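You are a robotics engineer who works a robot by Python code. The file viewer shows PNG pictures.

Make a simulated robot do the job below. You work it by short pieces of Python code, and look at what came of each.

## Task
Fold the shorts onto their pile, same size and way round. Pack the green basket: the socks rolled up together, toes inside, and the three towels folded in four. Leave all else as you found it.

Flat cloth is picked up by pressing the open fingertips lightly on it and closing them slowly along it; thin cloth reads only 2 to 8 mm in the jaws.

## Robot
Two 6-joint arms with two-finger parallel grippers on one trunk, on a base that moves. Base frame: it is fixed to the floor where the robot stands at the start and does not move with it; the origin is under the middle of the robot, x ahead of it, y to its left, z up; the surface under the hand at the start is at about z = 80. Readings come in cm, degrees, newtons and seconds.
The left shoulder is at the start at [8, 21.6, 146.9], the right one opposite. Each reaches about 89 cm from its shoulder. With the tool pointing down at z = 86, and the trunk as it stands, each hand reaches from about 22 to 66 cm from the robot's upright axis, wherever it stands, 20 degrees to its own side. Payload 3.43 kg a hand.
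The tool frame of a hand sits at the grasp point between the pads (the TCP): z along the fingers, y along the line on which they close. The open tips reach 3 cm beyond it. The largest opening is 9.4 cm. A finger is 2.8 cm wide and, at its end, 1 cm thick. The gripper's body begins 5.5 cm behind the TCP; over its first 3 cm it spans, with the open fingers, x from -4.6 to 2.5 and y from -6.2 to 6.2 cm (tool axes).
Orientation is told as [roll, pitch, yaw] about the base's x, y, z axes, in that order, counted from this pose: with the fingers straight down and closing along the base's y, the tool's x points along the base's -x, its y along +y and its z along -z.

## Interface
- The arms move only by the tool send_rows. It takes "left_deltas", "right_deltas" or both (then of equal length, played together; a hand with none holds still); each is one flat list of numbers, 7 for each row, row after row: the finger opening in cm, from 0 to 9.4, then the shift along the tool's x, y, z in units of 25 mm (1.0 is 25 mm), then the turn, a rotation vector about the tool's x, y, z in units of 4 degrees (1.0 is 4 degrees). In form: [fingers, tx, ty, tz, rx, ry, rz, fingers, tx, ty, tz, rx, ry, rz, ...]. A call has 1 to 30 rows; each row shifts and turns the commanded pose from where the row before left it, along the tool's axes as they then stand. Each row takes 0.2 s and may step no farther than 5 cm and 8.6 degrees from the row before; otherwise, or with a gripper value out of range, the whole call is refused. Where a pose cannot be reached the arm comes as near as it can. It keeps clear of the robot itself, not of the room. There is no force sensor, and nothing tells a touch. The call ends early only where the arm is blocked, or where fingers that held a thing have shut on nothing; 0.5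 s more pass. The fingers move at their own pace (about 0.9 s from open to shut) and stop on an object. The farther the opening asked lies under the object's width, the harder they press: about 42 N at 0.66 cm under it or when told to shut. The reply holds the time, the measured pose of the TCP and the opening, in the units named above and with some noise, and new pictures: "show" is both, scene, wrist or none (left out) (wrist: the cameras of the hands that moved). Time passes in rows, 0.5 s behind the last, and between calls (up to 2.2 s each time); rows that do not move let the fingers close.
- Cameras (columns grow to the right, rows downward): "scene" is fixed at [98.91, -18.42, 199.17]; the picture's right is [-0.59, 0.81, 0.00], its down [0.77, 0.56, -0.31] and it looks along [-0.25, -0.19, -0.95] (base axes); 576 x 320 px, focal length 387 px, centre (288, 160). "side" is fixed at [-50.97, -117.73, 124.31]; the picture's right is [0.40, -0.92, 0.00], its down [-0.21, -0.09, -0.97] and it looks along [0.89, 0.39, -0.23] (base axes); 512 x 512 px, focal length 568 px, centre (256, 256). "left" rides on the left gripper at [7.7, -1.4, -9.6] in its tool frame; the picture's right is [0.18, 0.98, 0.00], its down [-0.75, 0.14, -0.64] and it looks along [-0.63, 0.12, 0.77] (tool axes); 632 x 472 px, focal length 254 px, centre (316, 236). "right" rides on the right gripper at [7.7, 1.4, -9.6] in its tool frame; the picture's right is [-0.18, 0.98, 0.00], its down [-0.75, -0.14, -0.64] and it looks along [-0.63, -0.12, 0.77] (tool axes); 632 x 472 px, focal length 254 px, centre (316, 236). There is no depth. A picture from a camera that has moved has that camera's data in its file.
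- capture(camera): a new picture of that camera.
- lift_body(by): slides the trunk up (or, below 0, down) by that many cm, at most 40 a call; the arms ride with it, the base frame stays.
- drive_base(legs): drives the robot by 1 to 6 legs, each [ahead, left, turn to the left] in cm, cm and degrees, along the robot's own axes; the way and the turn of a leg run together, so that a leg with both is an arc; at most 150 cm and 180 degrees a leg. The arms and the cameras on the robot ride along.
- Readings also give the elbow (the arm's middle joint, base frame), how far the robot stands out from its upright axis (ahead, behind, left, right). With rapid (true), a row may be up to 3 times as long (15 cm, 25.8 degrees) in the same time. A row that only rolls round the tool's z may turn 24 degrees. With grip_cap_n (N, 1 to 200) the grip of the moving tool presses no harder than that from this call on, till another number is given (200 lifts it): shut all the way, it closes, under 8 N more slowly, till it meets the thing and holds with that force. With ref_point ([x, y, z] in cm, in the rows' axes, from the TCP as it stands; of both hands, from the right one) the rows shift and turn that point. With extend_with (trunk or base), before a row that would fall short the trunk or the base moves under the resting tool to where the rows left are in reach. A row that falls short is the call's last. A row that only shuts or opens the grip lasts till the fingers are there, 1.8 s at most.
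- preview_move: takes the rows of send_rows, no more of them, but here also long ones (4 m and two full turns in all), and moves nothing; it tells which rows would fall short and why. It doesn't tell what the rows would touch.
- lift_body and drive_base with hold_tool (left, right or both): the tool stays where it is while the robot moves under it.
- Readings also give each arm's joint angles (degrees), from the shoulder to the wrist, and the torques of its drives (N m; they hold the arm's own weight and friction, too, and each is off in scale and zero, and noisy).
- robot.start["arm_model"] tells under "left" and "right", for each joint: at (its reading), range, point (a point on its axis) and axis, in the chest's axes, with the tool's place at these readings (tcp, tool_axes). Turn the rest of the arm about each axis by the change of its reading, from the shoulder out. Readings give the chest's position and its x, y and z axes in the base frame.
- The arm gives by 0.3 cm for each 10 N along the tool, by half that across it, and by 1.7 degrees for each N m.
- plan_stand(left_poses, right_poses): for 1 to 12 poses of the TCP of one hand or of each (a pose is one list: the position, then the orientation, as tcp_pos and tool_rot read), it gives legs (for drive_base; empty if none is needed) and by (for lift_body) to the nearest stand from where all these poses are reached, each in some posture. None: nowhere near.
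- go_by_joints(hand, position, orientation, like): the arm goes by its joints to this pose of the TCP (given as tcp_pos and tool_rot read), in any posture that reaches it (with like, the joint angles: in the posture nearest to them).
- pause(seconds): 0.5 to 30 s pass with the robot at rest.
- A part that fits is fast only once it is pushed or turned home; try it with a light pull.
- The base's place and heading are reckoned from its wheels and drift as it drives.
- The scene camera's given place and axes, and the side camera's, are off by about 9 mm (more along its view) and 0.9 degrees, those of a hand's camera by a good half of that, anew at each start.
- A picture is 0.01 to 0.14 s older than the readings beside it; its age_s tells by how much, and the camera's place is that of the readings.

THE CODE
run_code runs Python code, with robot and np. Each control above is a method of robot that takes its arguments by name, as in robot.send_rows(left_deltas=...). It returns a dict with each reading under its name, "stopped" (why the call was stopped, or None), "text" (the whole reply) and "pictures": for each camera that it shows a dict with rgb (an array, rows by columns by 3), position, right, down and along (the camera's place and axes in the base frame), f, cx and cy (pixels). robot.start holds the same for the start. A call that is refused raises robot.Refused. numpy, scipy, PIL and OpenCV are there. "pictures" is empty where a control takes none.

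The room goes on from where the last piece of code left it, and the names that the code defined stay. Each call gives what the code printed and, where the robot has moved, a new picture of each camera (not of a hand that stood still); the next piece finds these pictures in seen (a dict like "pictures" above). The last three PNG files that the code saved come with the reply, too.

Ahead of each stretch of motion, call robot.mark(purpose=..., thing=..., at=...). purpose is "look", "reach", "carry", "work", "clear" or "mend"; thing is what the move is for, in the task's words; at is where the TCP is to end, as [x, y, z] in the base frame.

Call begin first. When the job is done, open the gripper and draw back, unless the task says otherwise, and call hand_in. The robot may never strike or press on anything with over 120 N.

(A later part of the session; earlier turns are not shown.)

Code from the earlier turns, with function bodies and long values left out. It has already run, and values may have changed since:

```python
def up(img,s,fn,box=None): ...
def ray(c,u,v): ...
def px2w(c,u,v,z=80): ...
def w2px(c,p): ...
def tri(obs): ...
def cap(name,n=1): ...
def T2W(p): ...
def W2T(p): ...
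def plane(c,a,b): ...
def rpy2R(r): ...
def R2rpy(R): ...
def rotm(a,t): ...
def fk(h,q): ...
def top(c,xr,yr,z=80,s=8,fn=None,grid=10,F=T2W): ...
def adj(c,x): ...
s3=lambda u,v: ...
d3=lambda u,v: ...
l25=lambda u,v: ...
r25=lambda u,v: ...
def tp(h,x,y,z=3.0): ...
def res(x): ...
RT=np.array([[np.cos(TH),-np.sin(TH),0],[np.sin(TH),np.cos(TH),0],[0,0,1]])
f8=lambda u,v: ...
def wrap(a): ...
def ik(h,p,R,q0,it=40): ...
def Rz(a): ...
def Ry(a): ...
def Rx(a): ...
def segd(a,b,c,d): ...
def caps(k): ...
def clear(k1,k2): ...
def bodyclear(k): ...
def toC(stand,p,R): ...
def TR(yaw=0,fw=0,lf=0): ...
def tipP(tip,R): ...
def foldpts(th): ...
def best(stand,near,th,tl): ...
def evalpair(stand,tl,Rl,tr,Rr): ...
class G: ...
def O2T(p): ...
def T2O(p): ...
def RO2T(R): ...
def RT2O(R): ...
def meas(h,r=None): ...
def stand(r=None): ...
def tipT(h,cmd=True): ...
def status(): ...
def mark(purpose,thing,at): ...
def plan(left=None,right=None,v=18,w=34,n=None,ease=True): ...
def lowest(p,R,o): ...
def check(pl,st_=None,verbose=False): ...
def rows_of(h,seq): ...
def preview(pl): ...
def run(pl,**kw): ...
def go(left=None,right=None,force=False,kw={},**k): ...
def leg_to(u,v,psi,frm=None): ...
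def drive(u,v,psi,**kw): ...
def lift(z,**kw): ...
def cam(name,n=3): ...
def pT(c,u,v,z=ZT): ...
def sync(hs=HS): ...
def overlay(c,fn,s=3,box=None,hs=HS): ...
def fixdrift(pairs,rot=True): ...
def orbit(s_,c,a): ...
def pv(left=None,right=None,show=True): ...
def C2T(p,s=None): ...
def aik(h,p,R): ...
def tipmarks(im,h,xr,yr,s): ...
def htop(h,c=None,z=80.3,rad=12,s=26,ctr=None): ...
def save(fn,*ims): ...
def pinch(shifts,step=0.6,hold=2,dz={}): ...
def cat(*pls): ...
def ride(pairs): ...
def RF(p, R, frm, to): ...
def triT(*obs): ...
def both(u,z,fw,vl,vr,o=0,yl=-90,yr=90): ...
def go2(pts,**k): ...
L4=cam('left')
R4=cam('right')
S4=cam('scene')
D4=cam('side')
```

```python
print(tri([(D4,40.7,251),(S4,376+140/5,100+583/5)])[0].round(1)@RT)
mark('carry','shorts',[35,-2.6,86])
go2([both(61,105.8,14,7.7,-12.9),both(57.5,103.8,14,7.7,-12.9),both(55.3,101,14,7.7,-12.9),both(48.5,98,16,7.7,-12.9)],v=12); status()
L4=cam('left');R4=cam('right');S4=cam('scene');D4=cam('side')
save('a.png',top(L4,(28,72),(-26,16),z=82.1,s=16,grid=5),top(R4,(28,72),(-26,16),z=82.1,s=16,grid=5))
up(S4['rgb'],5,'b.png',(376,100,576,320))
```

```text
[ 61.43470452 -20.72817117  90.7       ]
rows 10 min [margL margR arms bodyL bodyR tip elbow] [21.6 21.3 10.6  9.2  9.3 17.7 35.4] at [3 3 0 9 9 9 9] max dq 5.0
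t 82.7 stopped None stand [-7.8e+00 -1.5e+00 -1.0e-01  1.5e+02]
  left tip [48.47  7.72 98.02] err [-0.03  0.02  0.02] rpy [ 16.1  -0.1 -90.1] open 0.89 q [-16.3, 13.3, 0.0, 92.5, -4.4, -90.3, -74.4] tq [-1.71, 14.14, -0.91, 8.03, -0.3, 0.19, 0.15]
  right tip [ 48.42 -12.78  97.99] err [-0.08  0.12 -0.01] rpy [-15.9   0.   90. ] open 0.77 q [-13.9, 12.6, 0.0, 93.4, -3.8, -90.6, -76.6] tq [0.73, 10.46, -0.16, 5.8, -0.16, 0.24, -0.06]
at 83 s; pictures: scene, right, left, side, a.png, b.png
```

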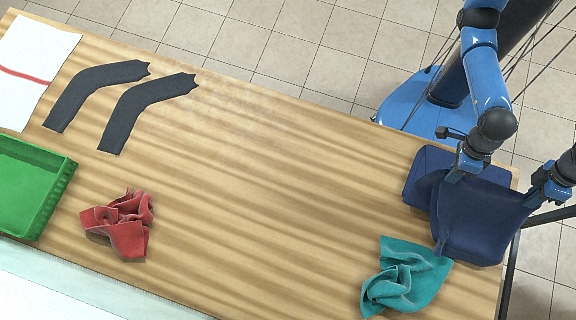

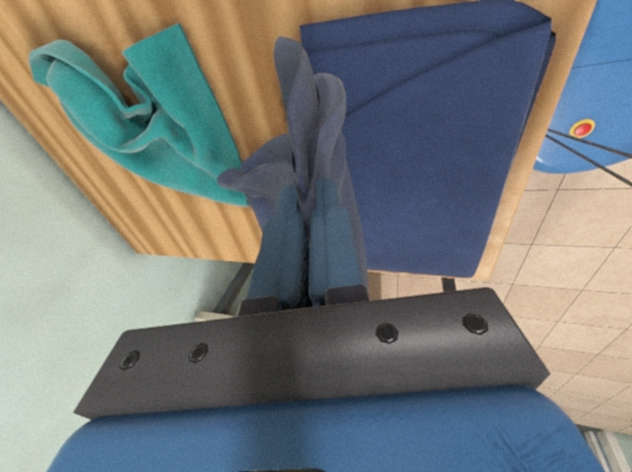

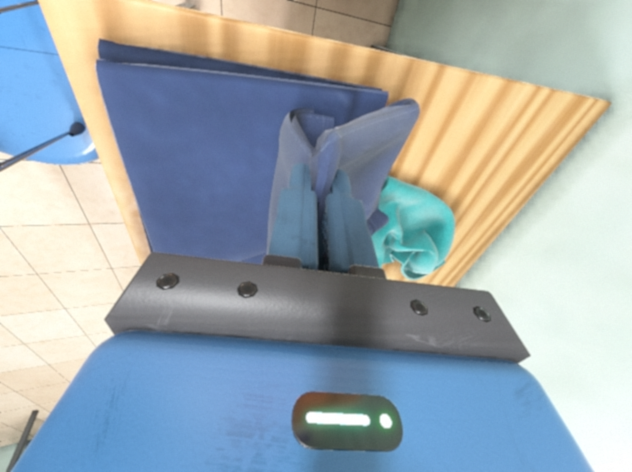

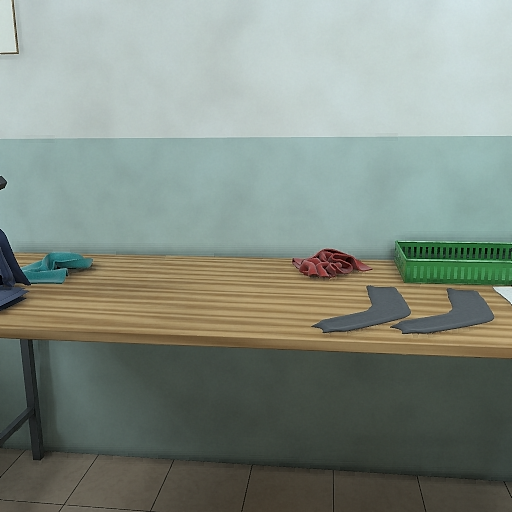

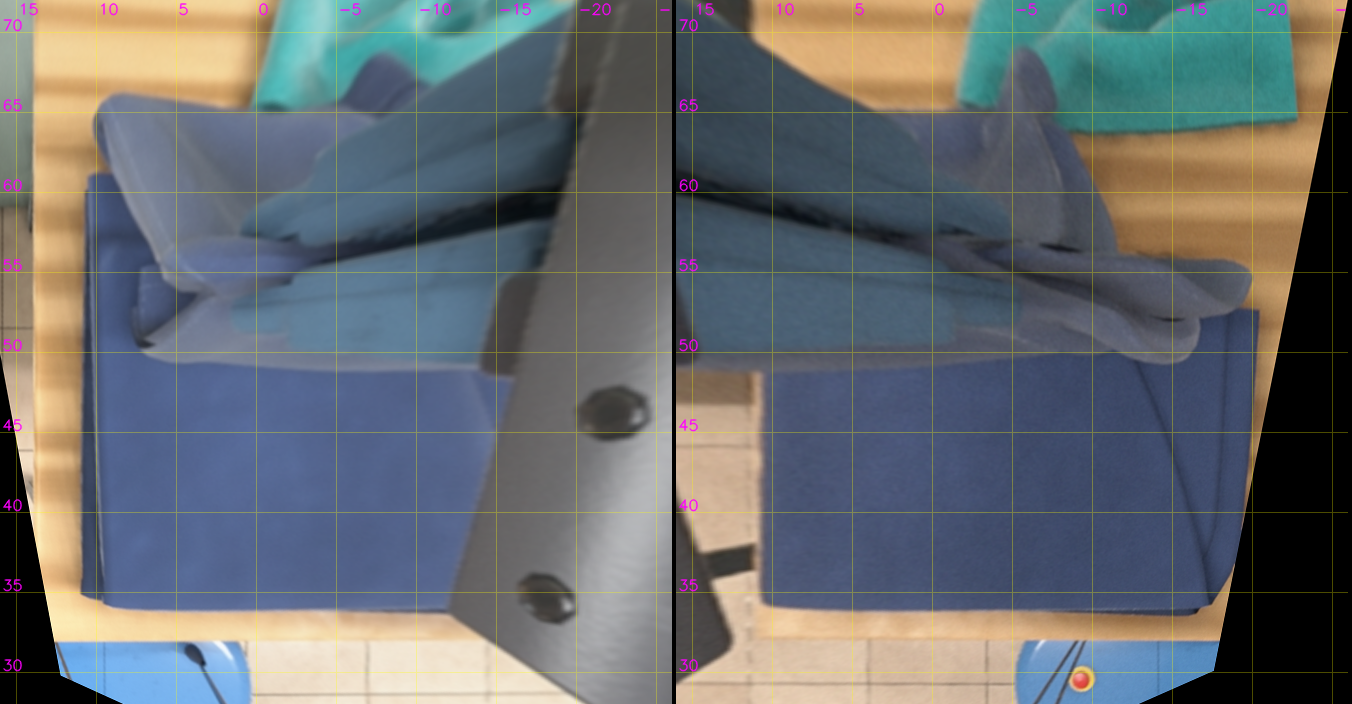

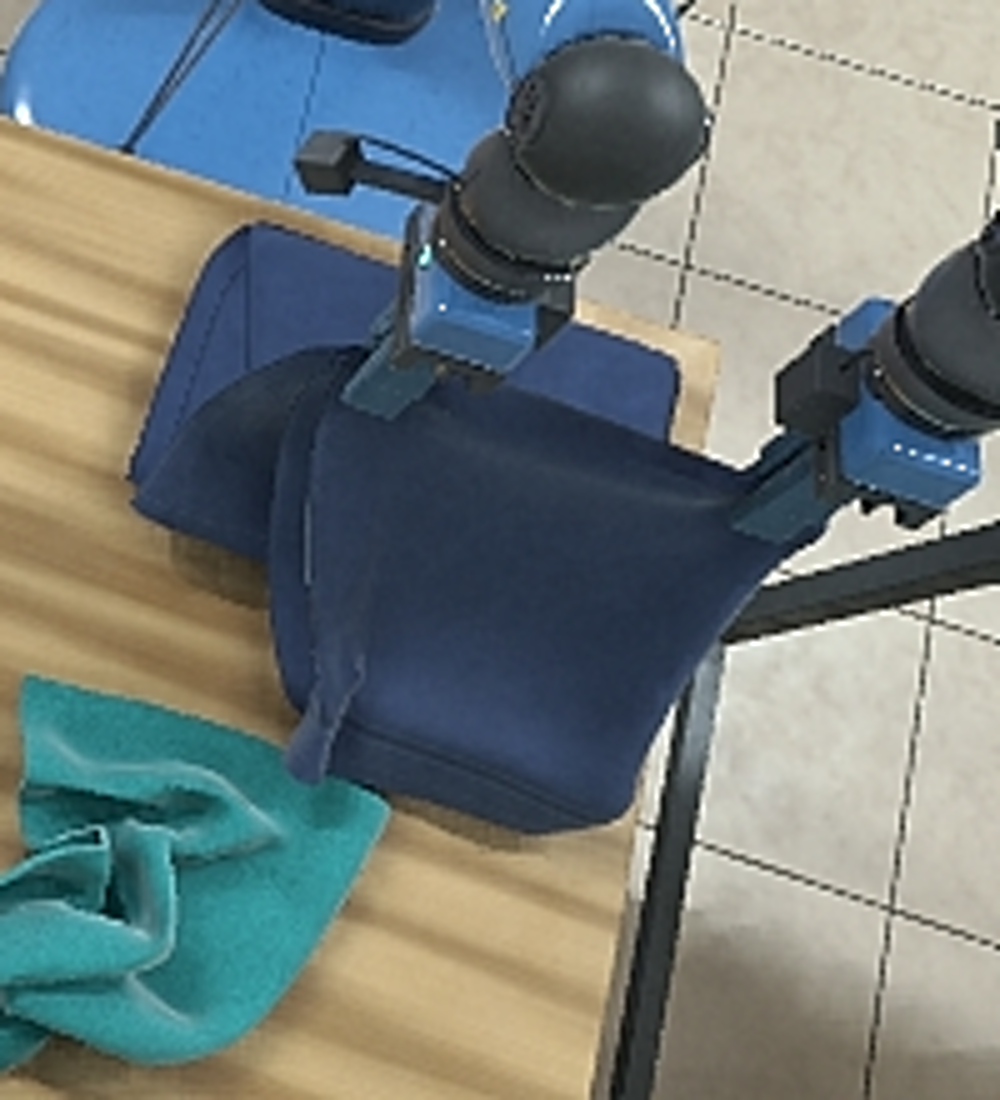

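```python
go2([both(43.5,93.5,24,7.7,-12.9),both(39.5,88.5,36,7.7,-12.9),both(36.6,84.0,50,7.7,-12.9)],v=10); status()
L4=cam('left');R4=cam('right');S4=cam('scene');D4=cam('side')
save('a.png',top(S4,(28,72),(-26,16),z=83,s=16,grid=5),top(L4,(28,72),(-26,16),z=83,s=16,grid=5))
up(S4['rgb'],5,'b.png',(376,100,576,320))
```

```text
rows 13 min [margL margR arms bodyL bodyR tip elbow] [25.6 25.5 10.6  3.9  3.7  3.2 33.5] at [ 0  0  5  7  8 12  6] max dq 11.0
t 86.3 stopped None stand [-7.8e+00 -1.5e+00 -1.0e-01  1.5e+02]
  left tip [36.65  7.71 84.27] err [0.05 0.01 0.27] rpy [ 50.6  -0.1 -90.1] open 0.9 q [-33.8, -15.8, 0.0, 84.6, -50.0, -34.0, -22.4] tq [-1.72, 2.6, -1.02, 4.4, 0.05, 0.04, 0.16]
  right tip [ 36.64 -12.76  84.16] err [0.04 0.14 0.16] rpy [-50.3  -0.1  90.3] open 0.8 q [-29.1, -17.2, 0.0, 85.7, -46.7, -30.5, -28.2] tq [-0.37, 0.22, -0.21, 4.12, -0.09, -0.04, 0.0]
at 86 s; pictures: scene, right, left, side, a.png, b.png
```

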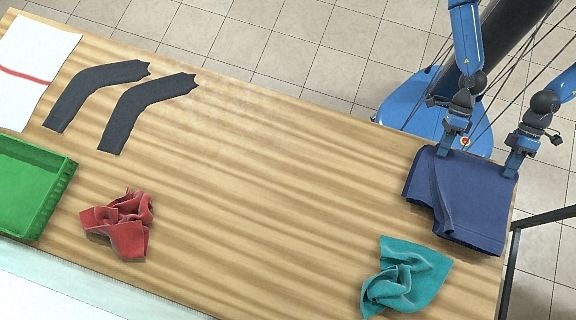

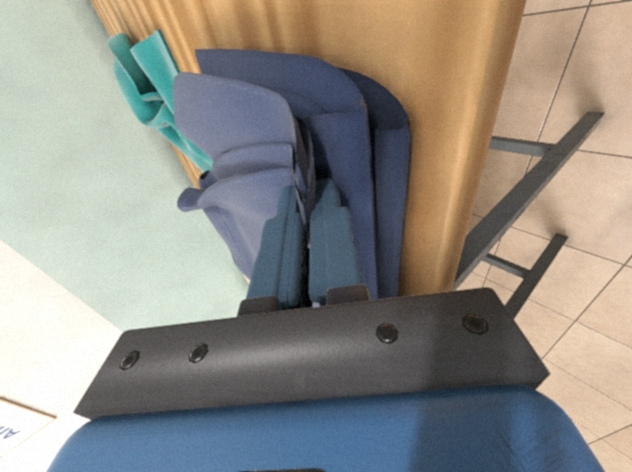

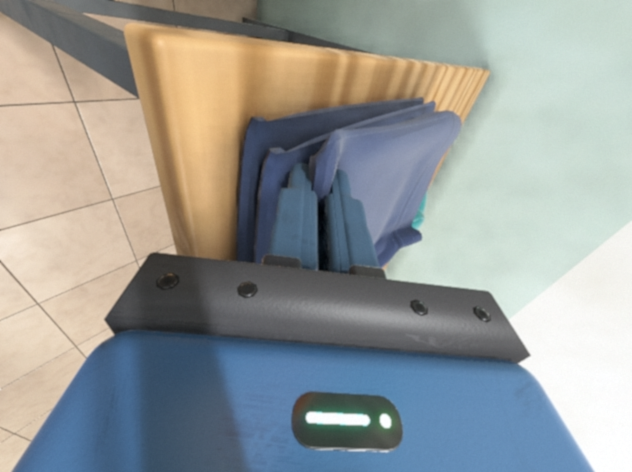

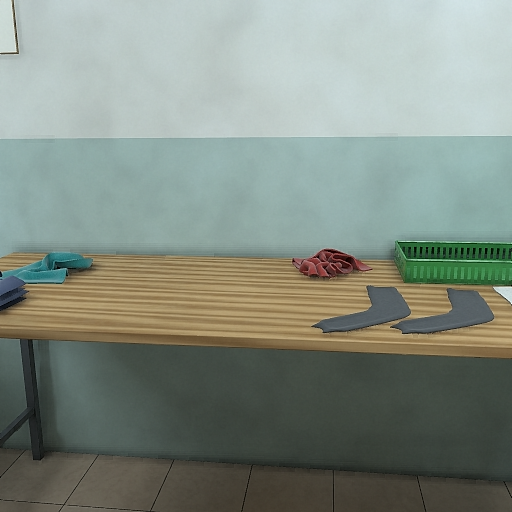

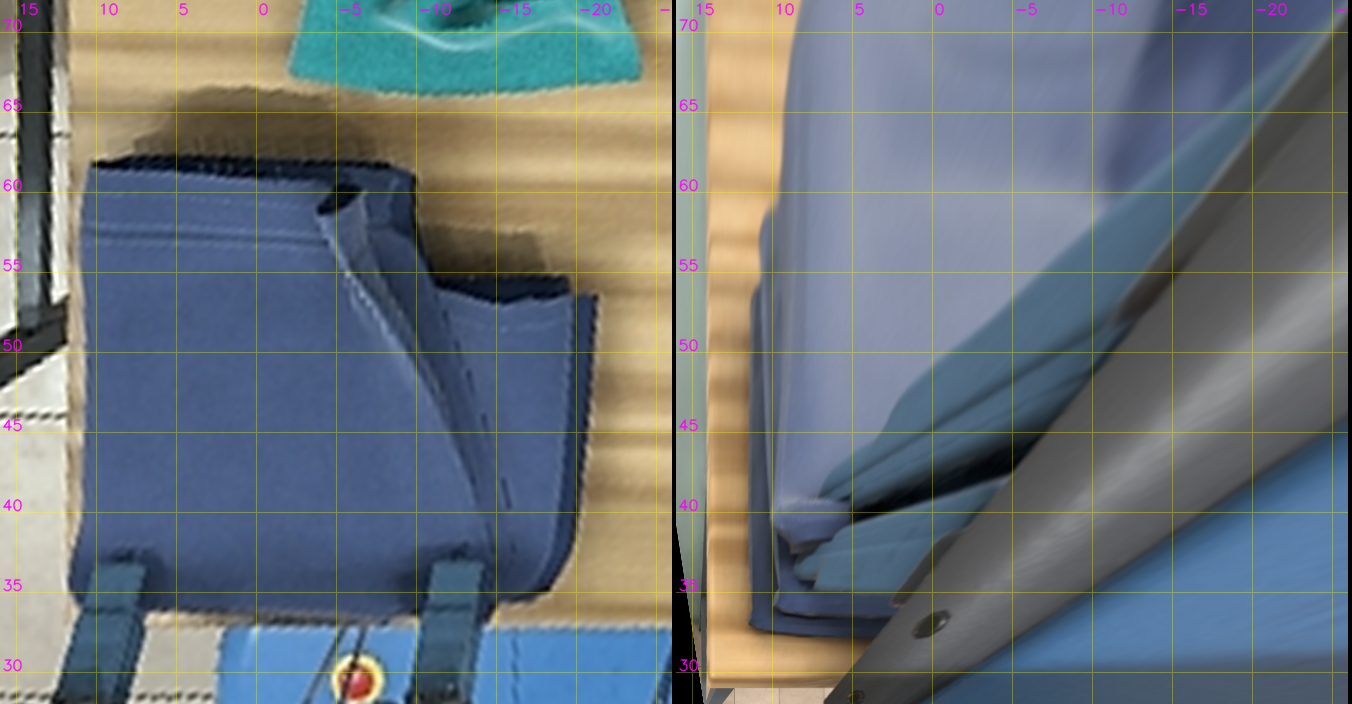

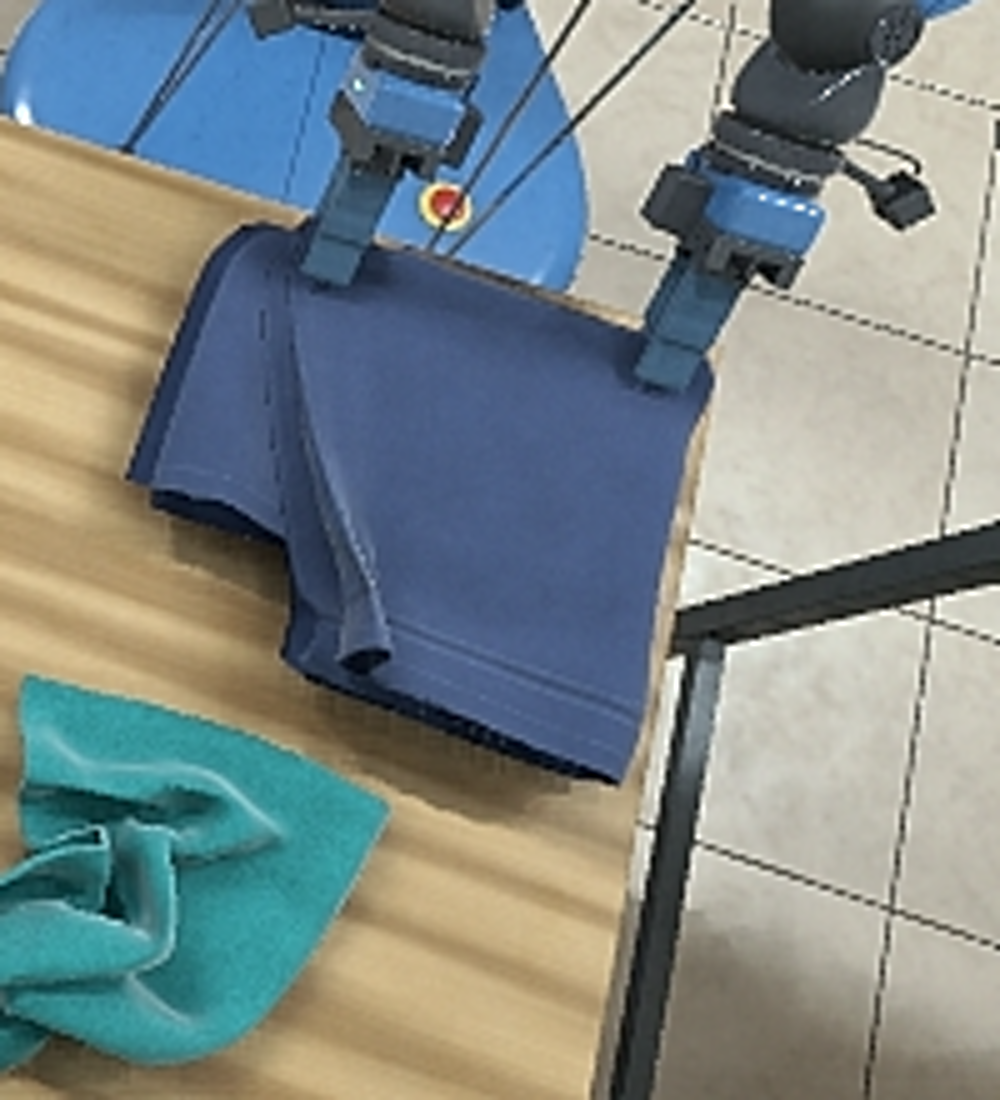

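```python
mark('clear','shorts',[31,-2.6,95])
pts=[both(36.4,84.9,50,7.7,-12.9,2.6),both(32.2,86.3,48,7.7,-12.9,2.8),both(31.5,90,34,9.5,-14,2.8),both(36,95,18,14,-16,2.8)]
pl=plan([p[0] for p in pts],[p[1] for p in pts],v=9); check(pl); preview(pl); run(pl); status()
S4=cam('scene',4);D4=cam('side')
save('a.png',top(S4,(28,72),(-26,16),z=83.5,s=18,grid=5))
up(S4['rgb'],5,'b.png',(376,100,576,320)); up(D4['rgb'],10,'c.png',(0,240,100,320))
```

```text
rows 13 min [margL margR arms bodyL bodyR tip elbow] [18.8 20.9 10.6  3.1  3.2  3.1 33.6] at [ 4  4  0 10  9  1 12] max dq 15.0
every row is in reach
t 90.0 stopped None stand [-7.8e+00 -1.5e+00 -1.0e-01  1.5e+02]
  left tip [36.07 14.03 95.01] err [0.07 0.03 0.01] rpy [ 18.2  -0.1 -90.2] open 2.69 q [-11.7, -9.9, 0.0, 113.3, -3.5, -85.4, -78.8] tq [-1.41, 7.49, -0.95, 7.5, -0.1, 0.32, 0.12]
  right tip [ 35.99 -15.87  95.03] err [-0.01  0.13  0.03] rpy [-18.2   0.1  90. ] open 2.6 q [-14.4, -9.5, 0.0, 112.9, -4.5, -85.8, -76.1] tq [0.43, 4.93, -0.17, 5.72, -0.1, 0.56, -0.05]
at 90 s; pictures: scene, right, left, side, a.png, b.png, c.png
```

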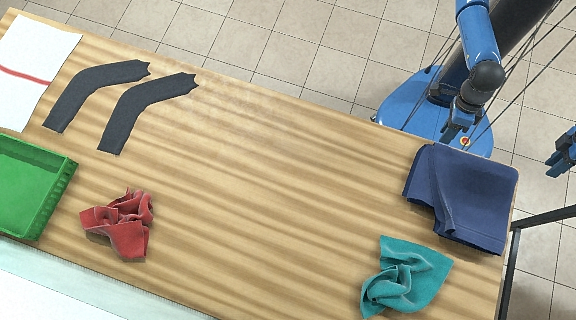

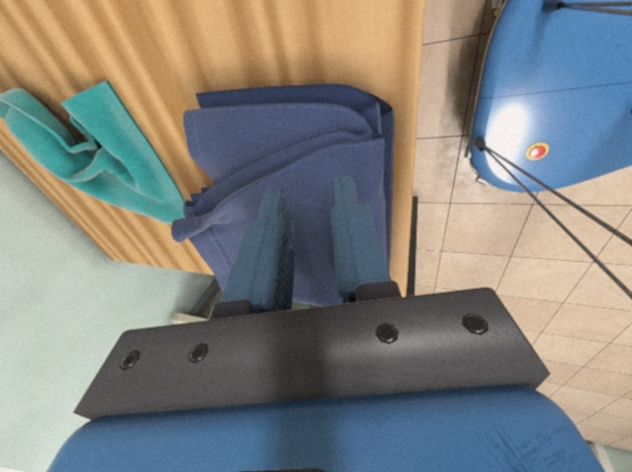

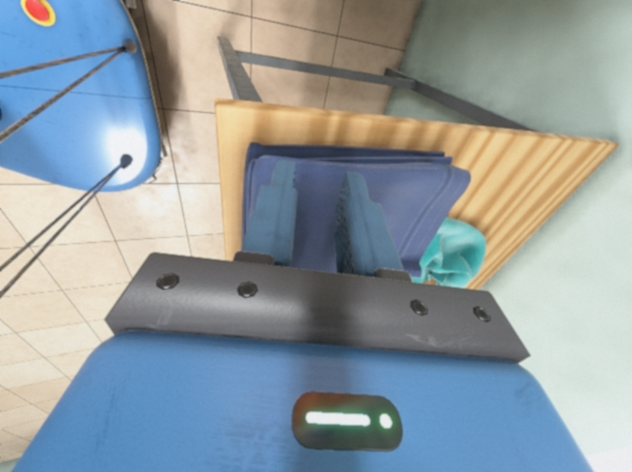

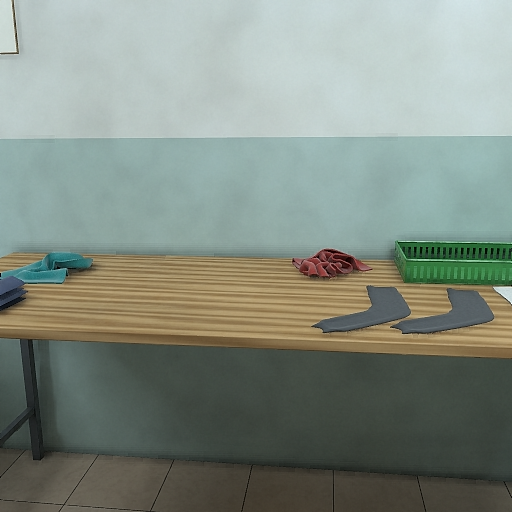

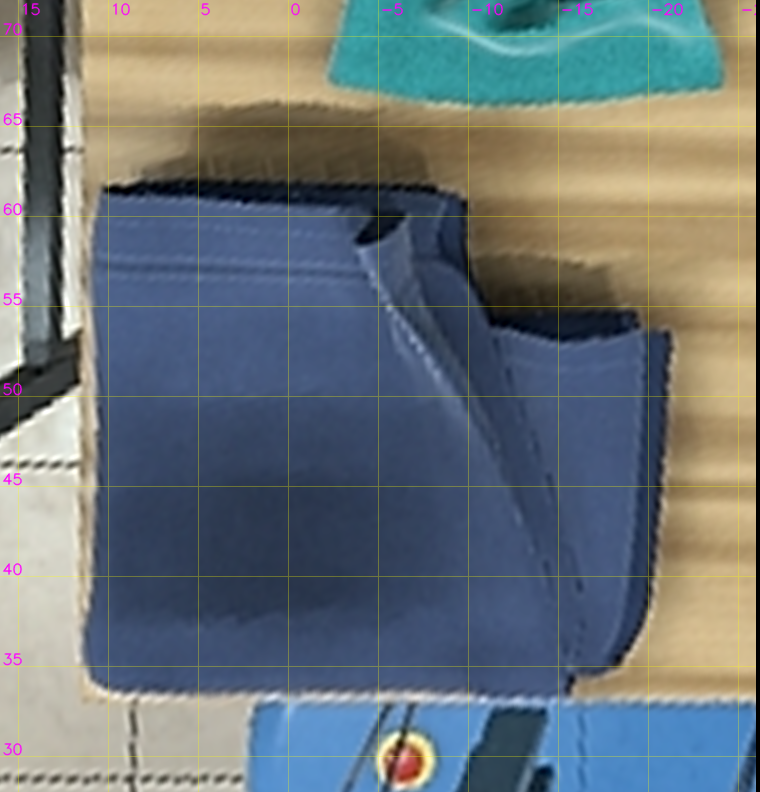

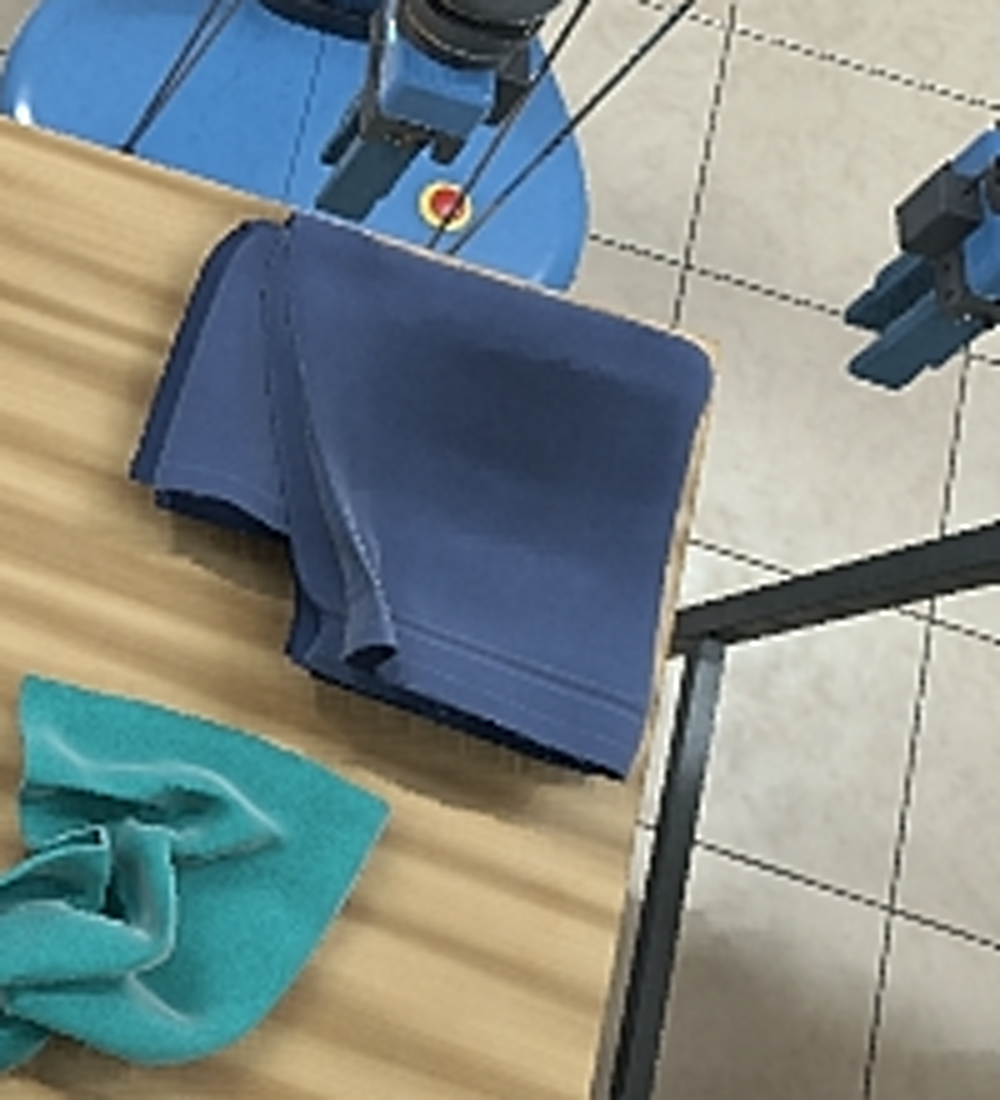

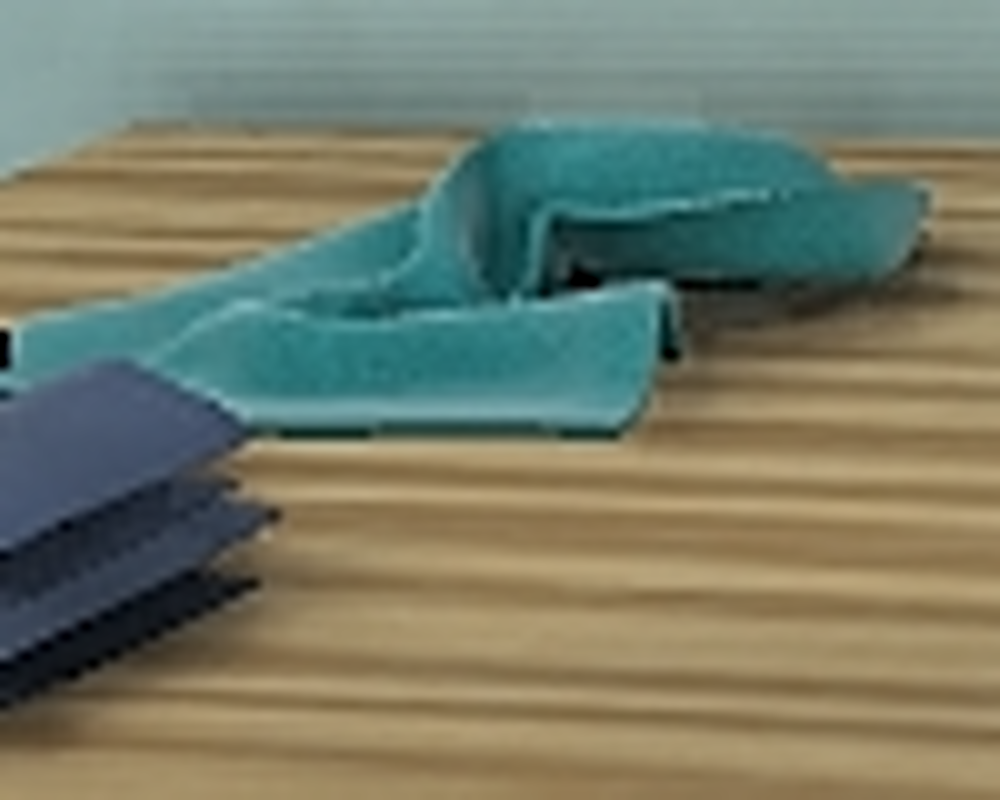

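```python
L4=cam('left');R4=cam('right')
up(R4['rgb'],6,'a.png',(150,80,330,320)); up(L4['rgb'],6,'b.png',(330,120,510,300)); up(S4['rgb'],14,'c.png',(420,190,510,265))
print('flap',triT((S4,448.4,233),(R4,174,232),(L4,402,274)))
print('waist left',triT((S4,376+632/5,100+770/5),(L4,469,174)))
print('hem',triT((S4,376+155/5,100+487/5),(R4,186,112),(cam('side'),25,283)))
```

```text
flap (array([59.7, -6.9, 87.2]), [array([ 0.5, -4.4]), array([ 3.7, -8.2]), array([11.5, -1.1])])
waist left (array([61.3,  9.9, 85.2]), [array([0.1, 0.1]), array([-0.3,  0.2])])
hem (array([ 53.6, -19.4,  83.5]), [array([0.7, 0. ]), array([-4.2, -3.1]), array([-0.8,  0.9])])
at 90 s; pictures: a.png, b.png, c.png
```

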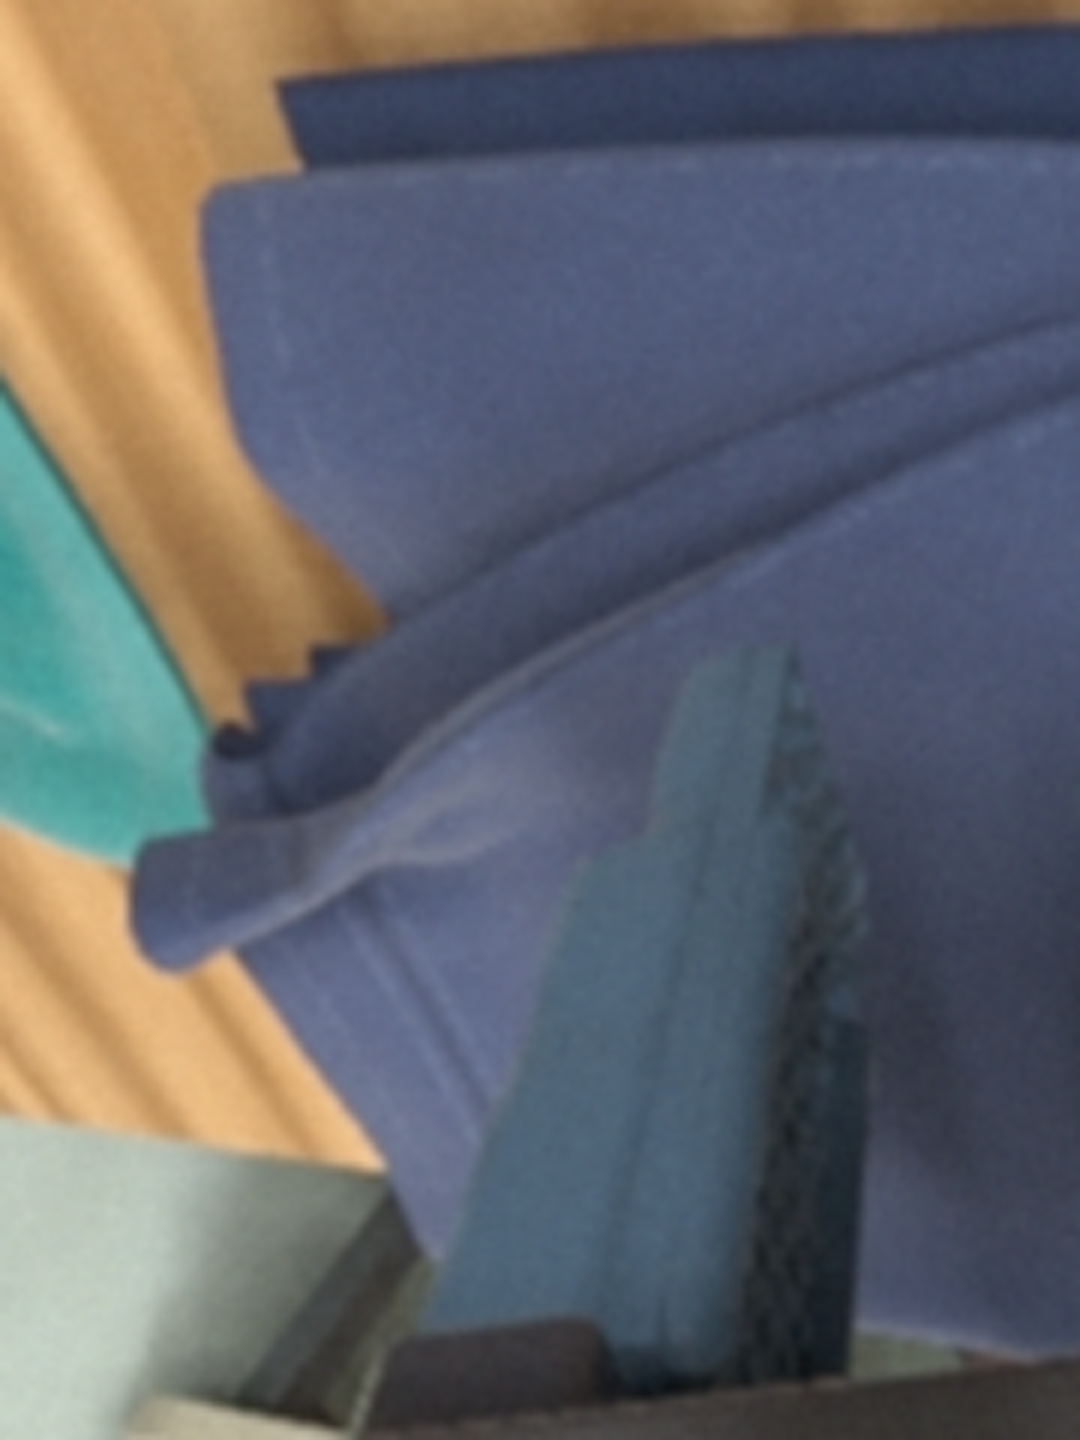

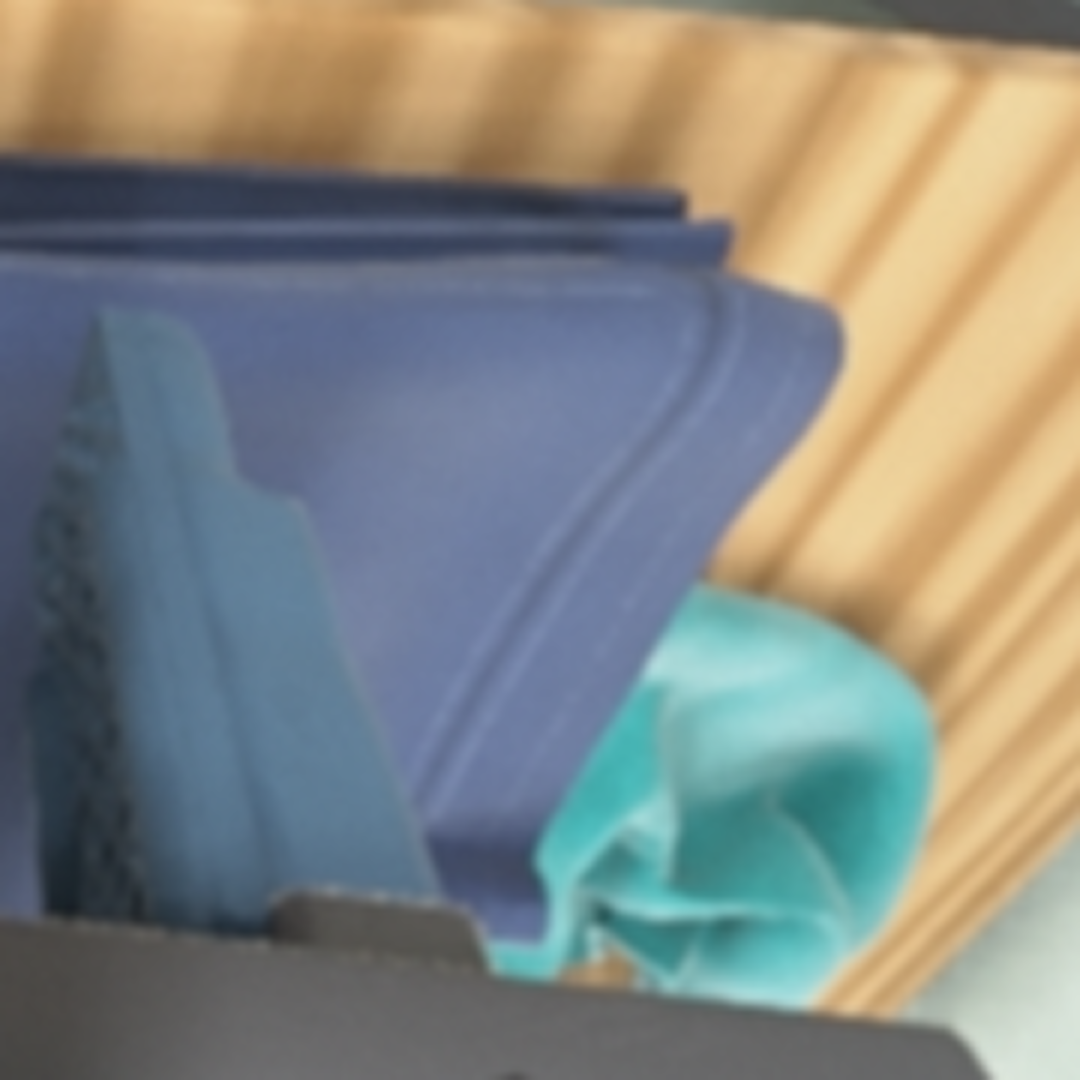

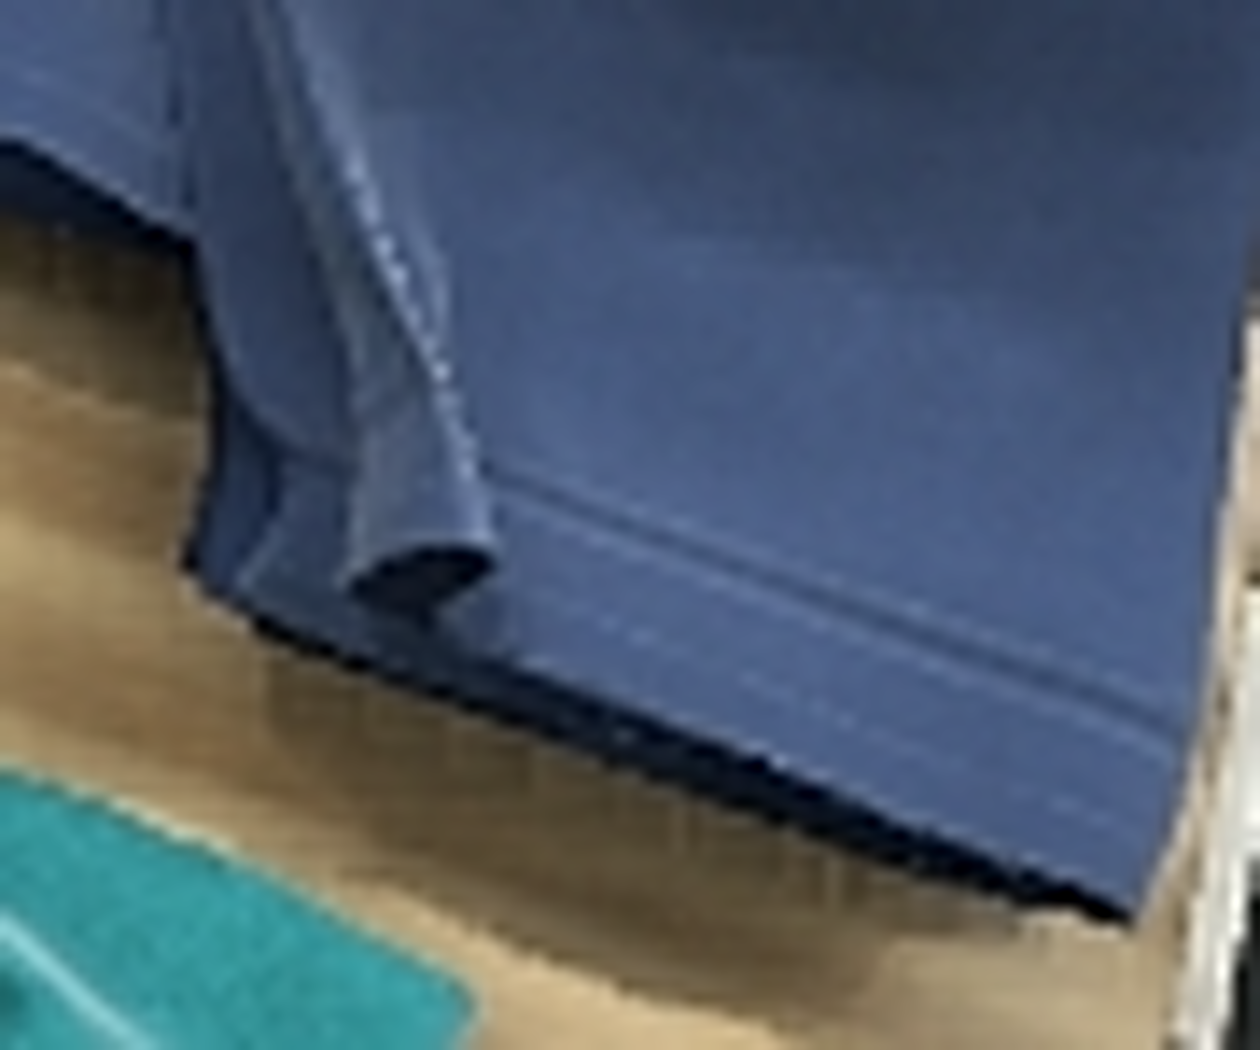

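```python
mark('work','shorts',[57,-9,87])
Rs=TR(90,28)
pl=plan(right=[([48,-6,92],TR(90,26),1),([58,-1.5,86.5],Rs,0),([58.3,-2.5,85.2],Rs,0),([58.3,-6.5,84.9],Rs,0),([58.3,-8.0,83.9],Rs,0)],v=12); check(pl); preview(pl); run(pl); status()
up(cam('scene')['rgb'],10,'c.png',(400,160,520,275))
```

```text
rows 17 min [margL margR arms bodyL bodyR tip elbow] [29.3  4.7  9.3  3.4  3.7  3.4 33.5] at [ 0 13 10  0  0 16  1] max dq 12.0
every row is in reach
t 93.8 stopped None stand [ -8.   -1.4  -0.  150. ]
  left tip [35.99 14.14 95.02] err [-0.01  0.14  0.02] rpy [ 18.3  -0.1 -90.2] open 2.69 q [-11.7, -9.9, 0.0, 113.2, -3.5, -85.4, -78.8] tq [-0.6, 7.27, -0.96, 7.29, -0.02, 0.33, 0.16]
  right tip [58.44 -7.66 84.25] err [0.14 0.34 0.35] rpy [-28.3  -0.3  90.1] open 0.0 q [-17.9, 31.3, 0.0, 35.3, -12.5, -40.0, -64.4] tq [2.79, 10.41, -0.08, 2.72, -0.45, -0.5, -0.05]
at 94 s; pictures: scene, right, side, c.png
```

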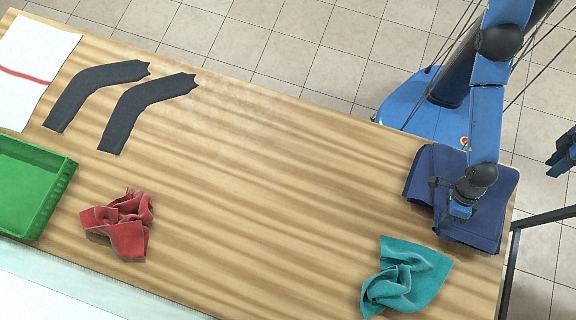

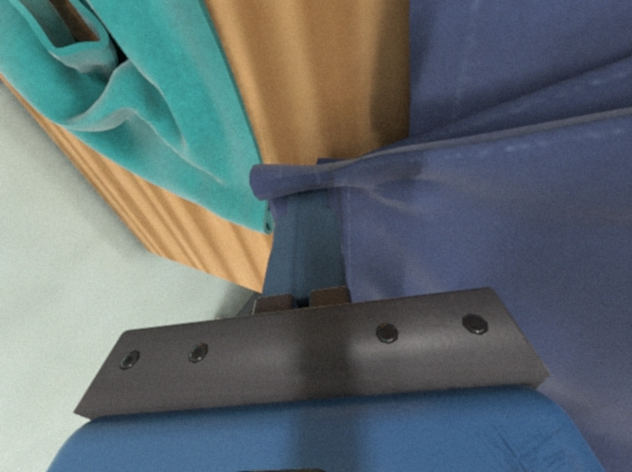

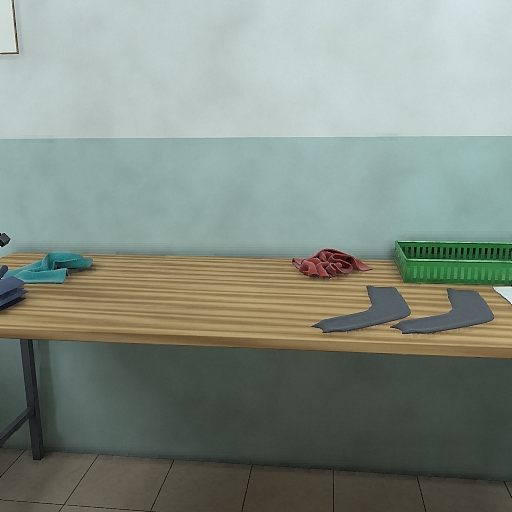

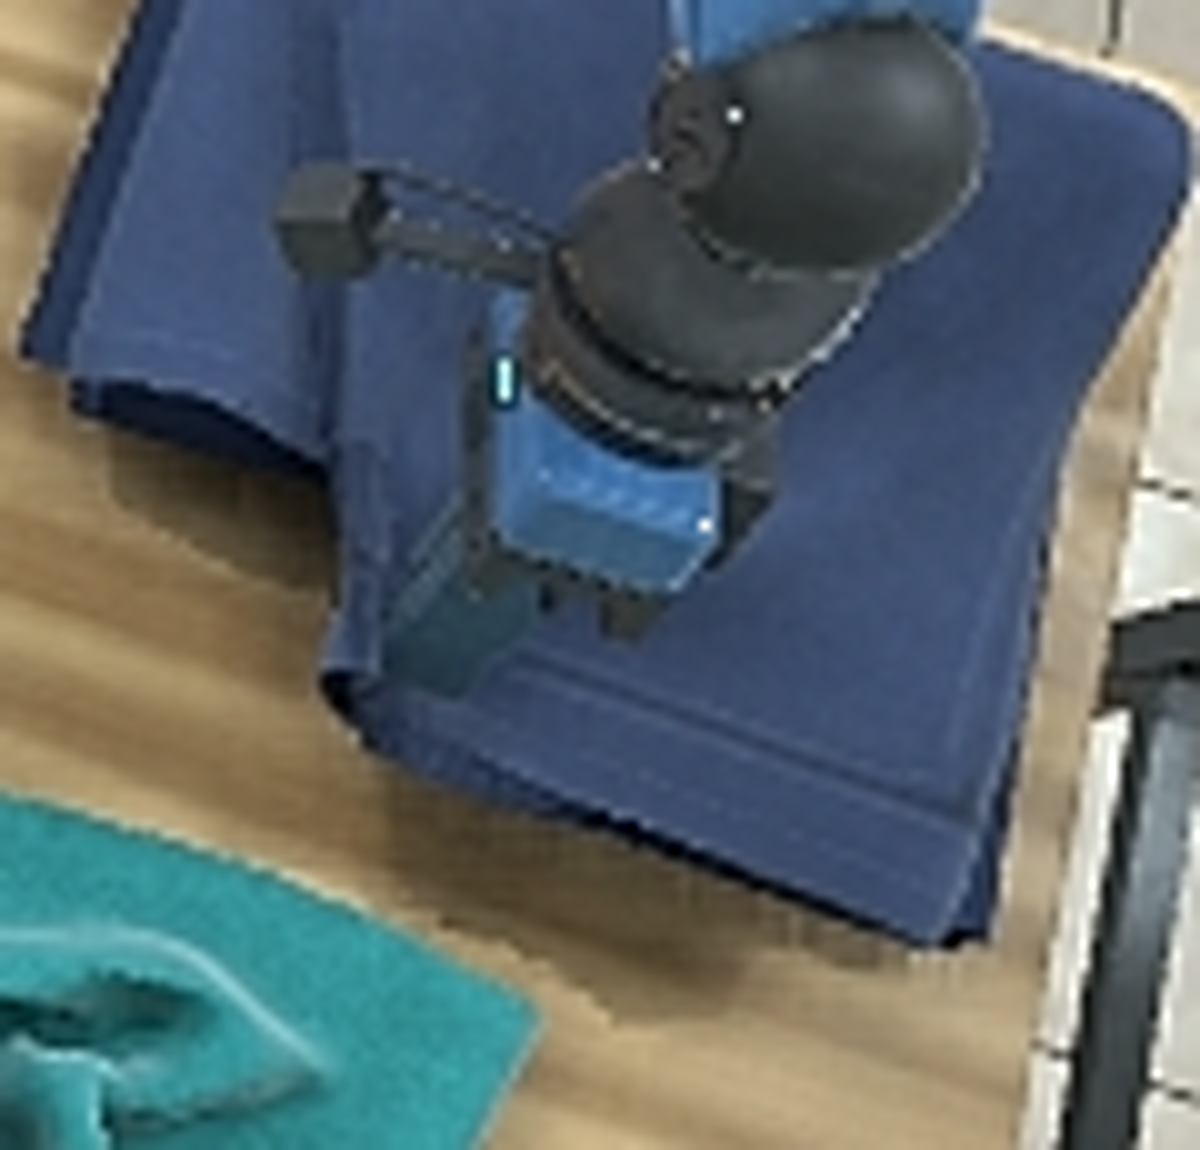

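```python
Rs2=TR(90,28,0)
pl=plan(right=[([58.3,-7.7,86.0],Rs2,0),([58.3,-10.0,85.9],Rs2,0),([58.3,-10.4,84.3],Rs2,0)],v=6); check(pl); run(pl); status()
up(cam('scene')['rgb'],10,'c.png',(400,160,520,275))
```

```text
rows 8 min [margL margR arms bodyL bodyR tip elbow] [29.3  7.6 14.9  3.5 14.2  3.8 33.6] at [0 0 2 0 4 7 0] max dq 5.0
t 96.0 stopped None stand [-7.8e+00 -1.6e+00 -1.0e-01  1.5e+02]
  left tip [36.08 14.02 95.  ] err [0.08 0.02 0.  ] rpy [ 18.2  -0.1 -90.2] open 2.69 q [-11.7, -9.9, 0.0, 113.3, -3.5, -85.4, -78.8] tq [-1.12, 7.49, -0.52, 7.49, -0.01, 0.32, 0.08]
  right tip [ 58.36 -10.25  84.35] err [0.06 0.15 0.05] rpy [-28.   -0.1  90. ] open 0.0 q [-15.3, 28.5, 0.0, 40.6, -10.4, -42.4, -68.7] tq [0.51, 12.33, -0.35, 5.4, -0.06, 0.58, -0.07]
at 96 s; pictures: scene, right, side, c.png
```

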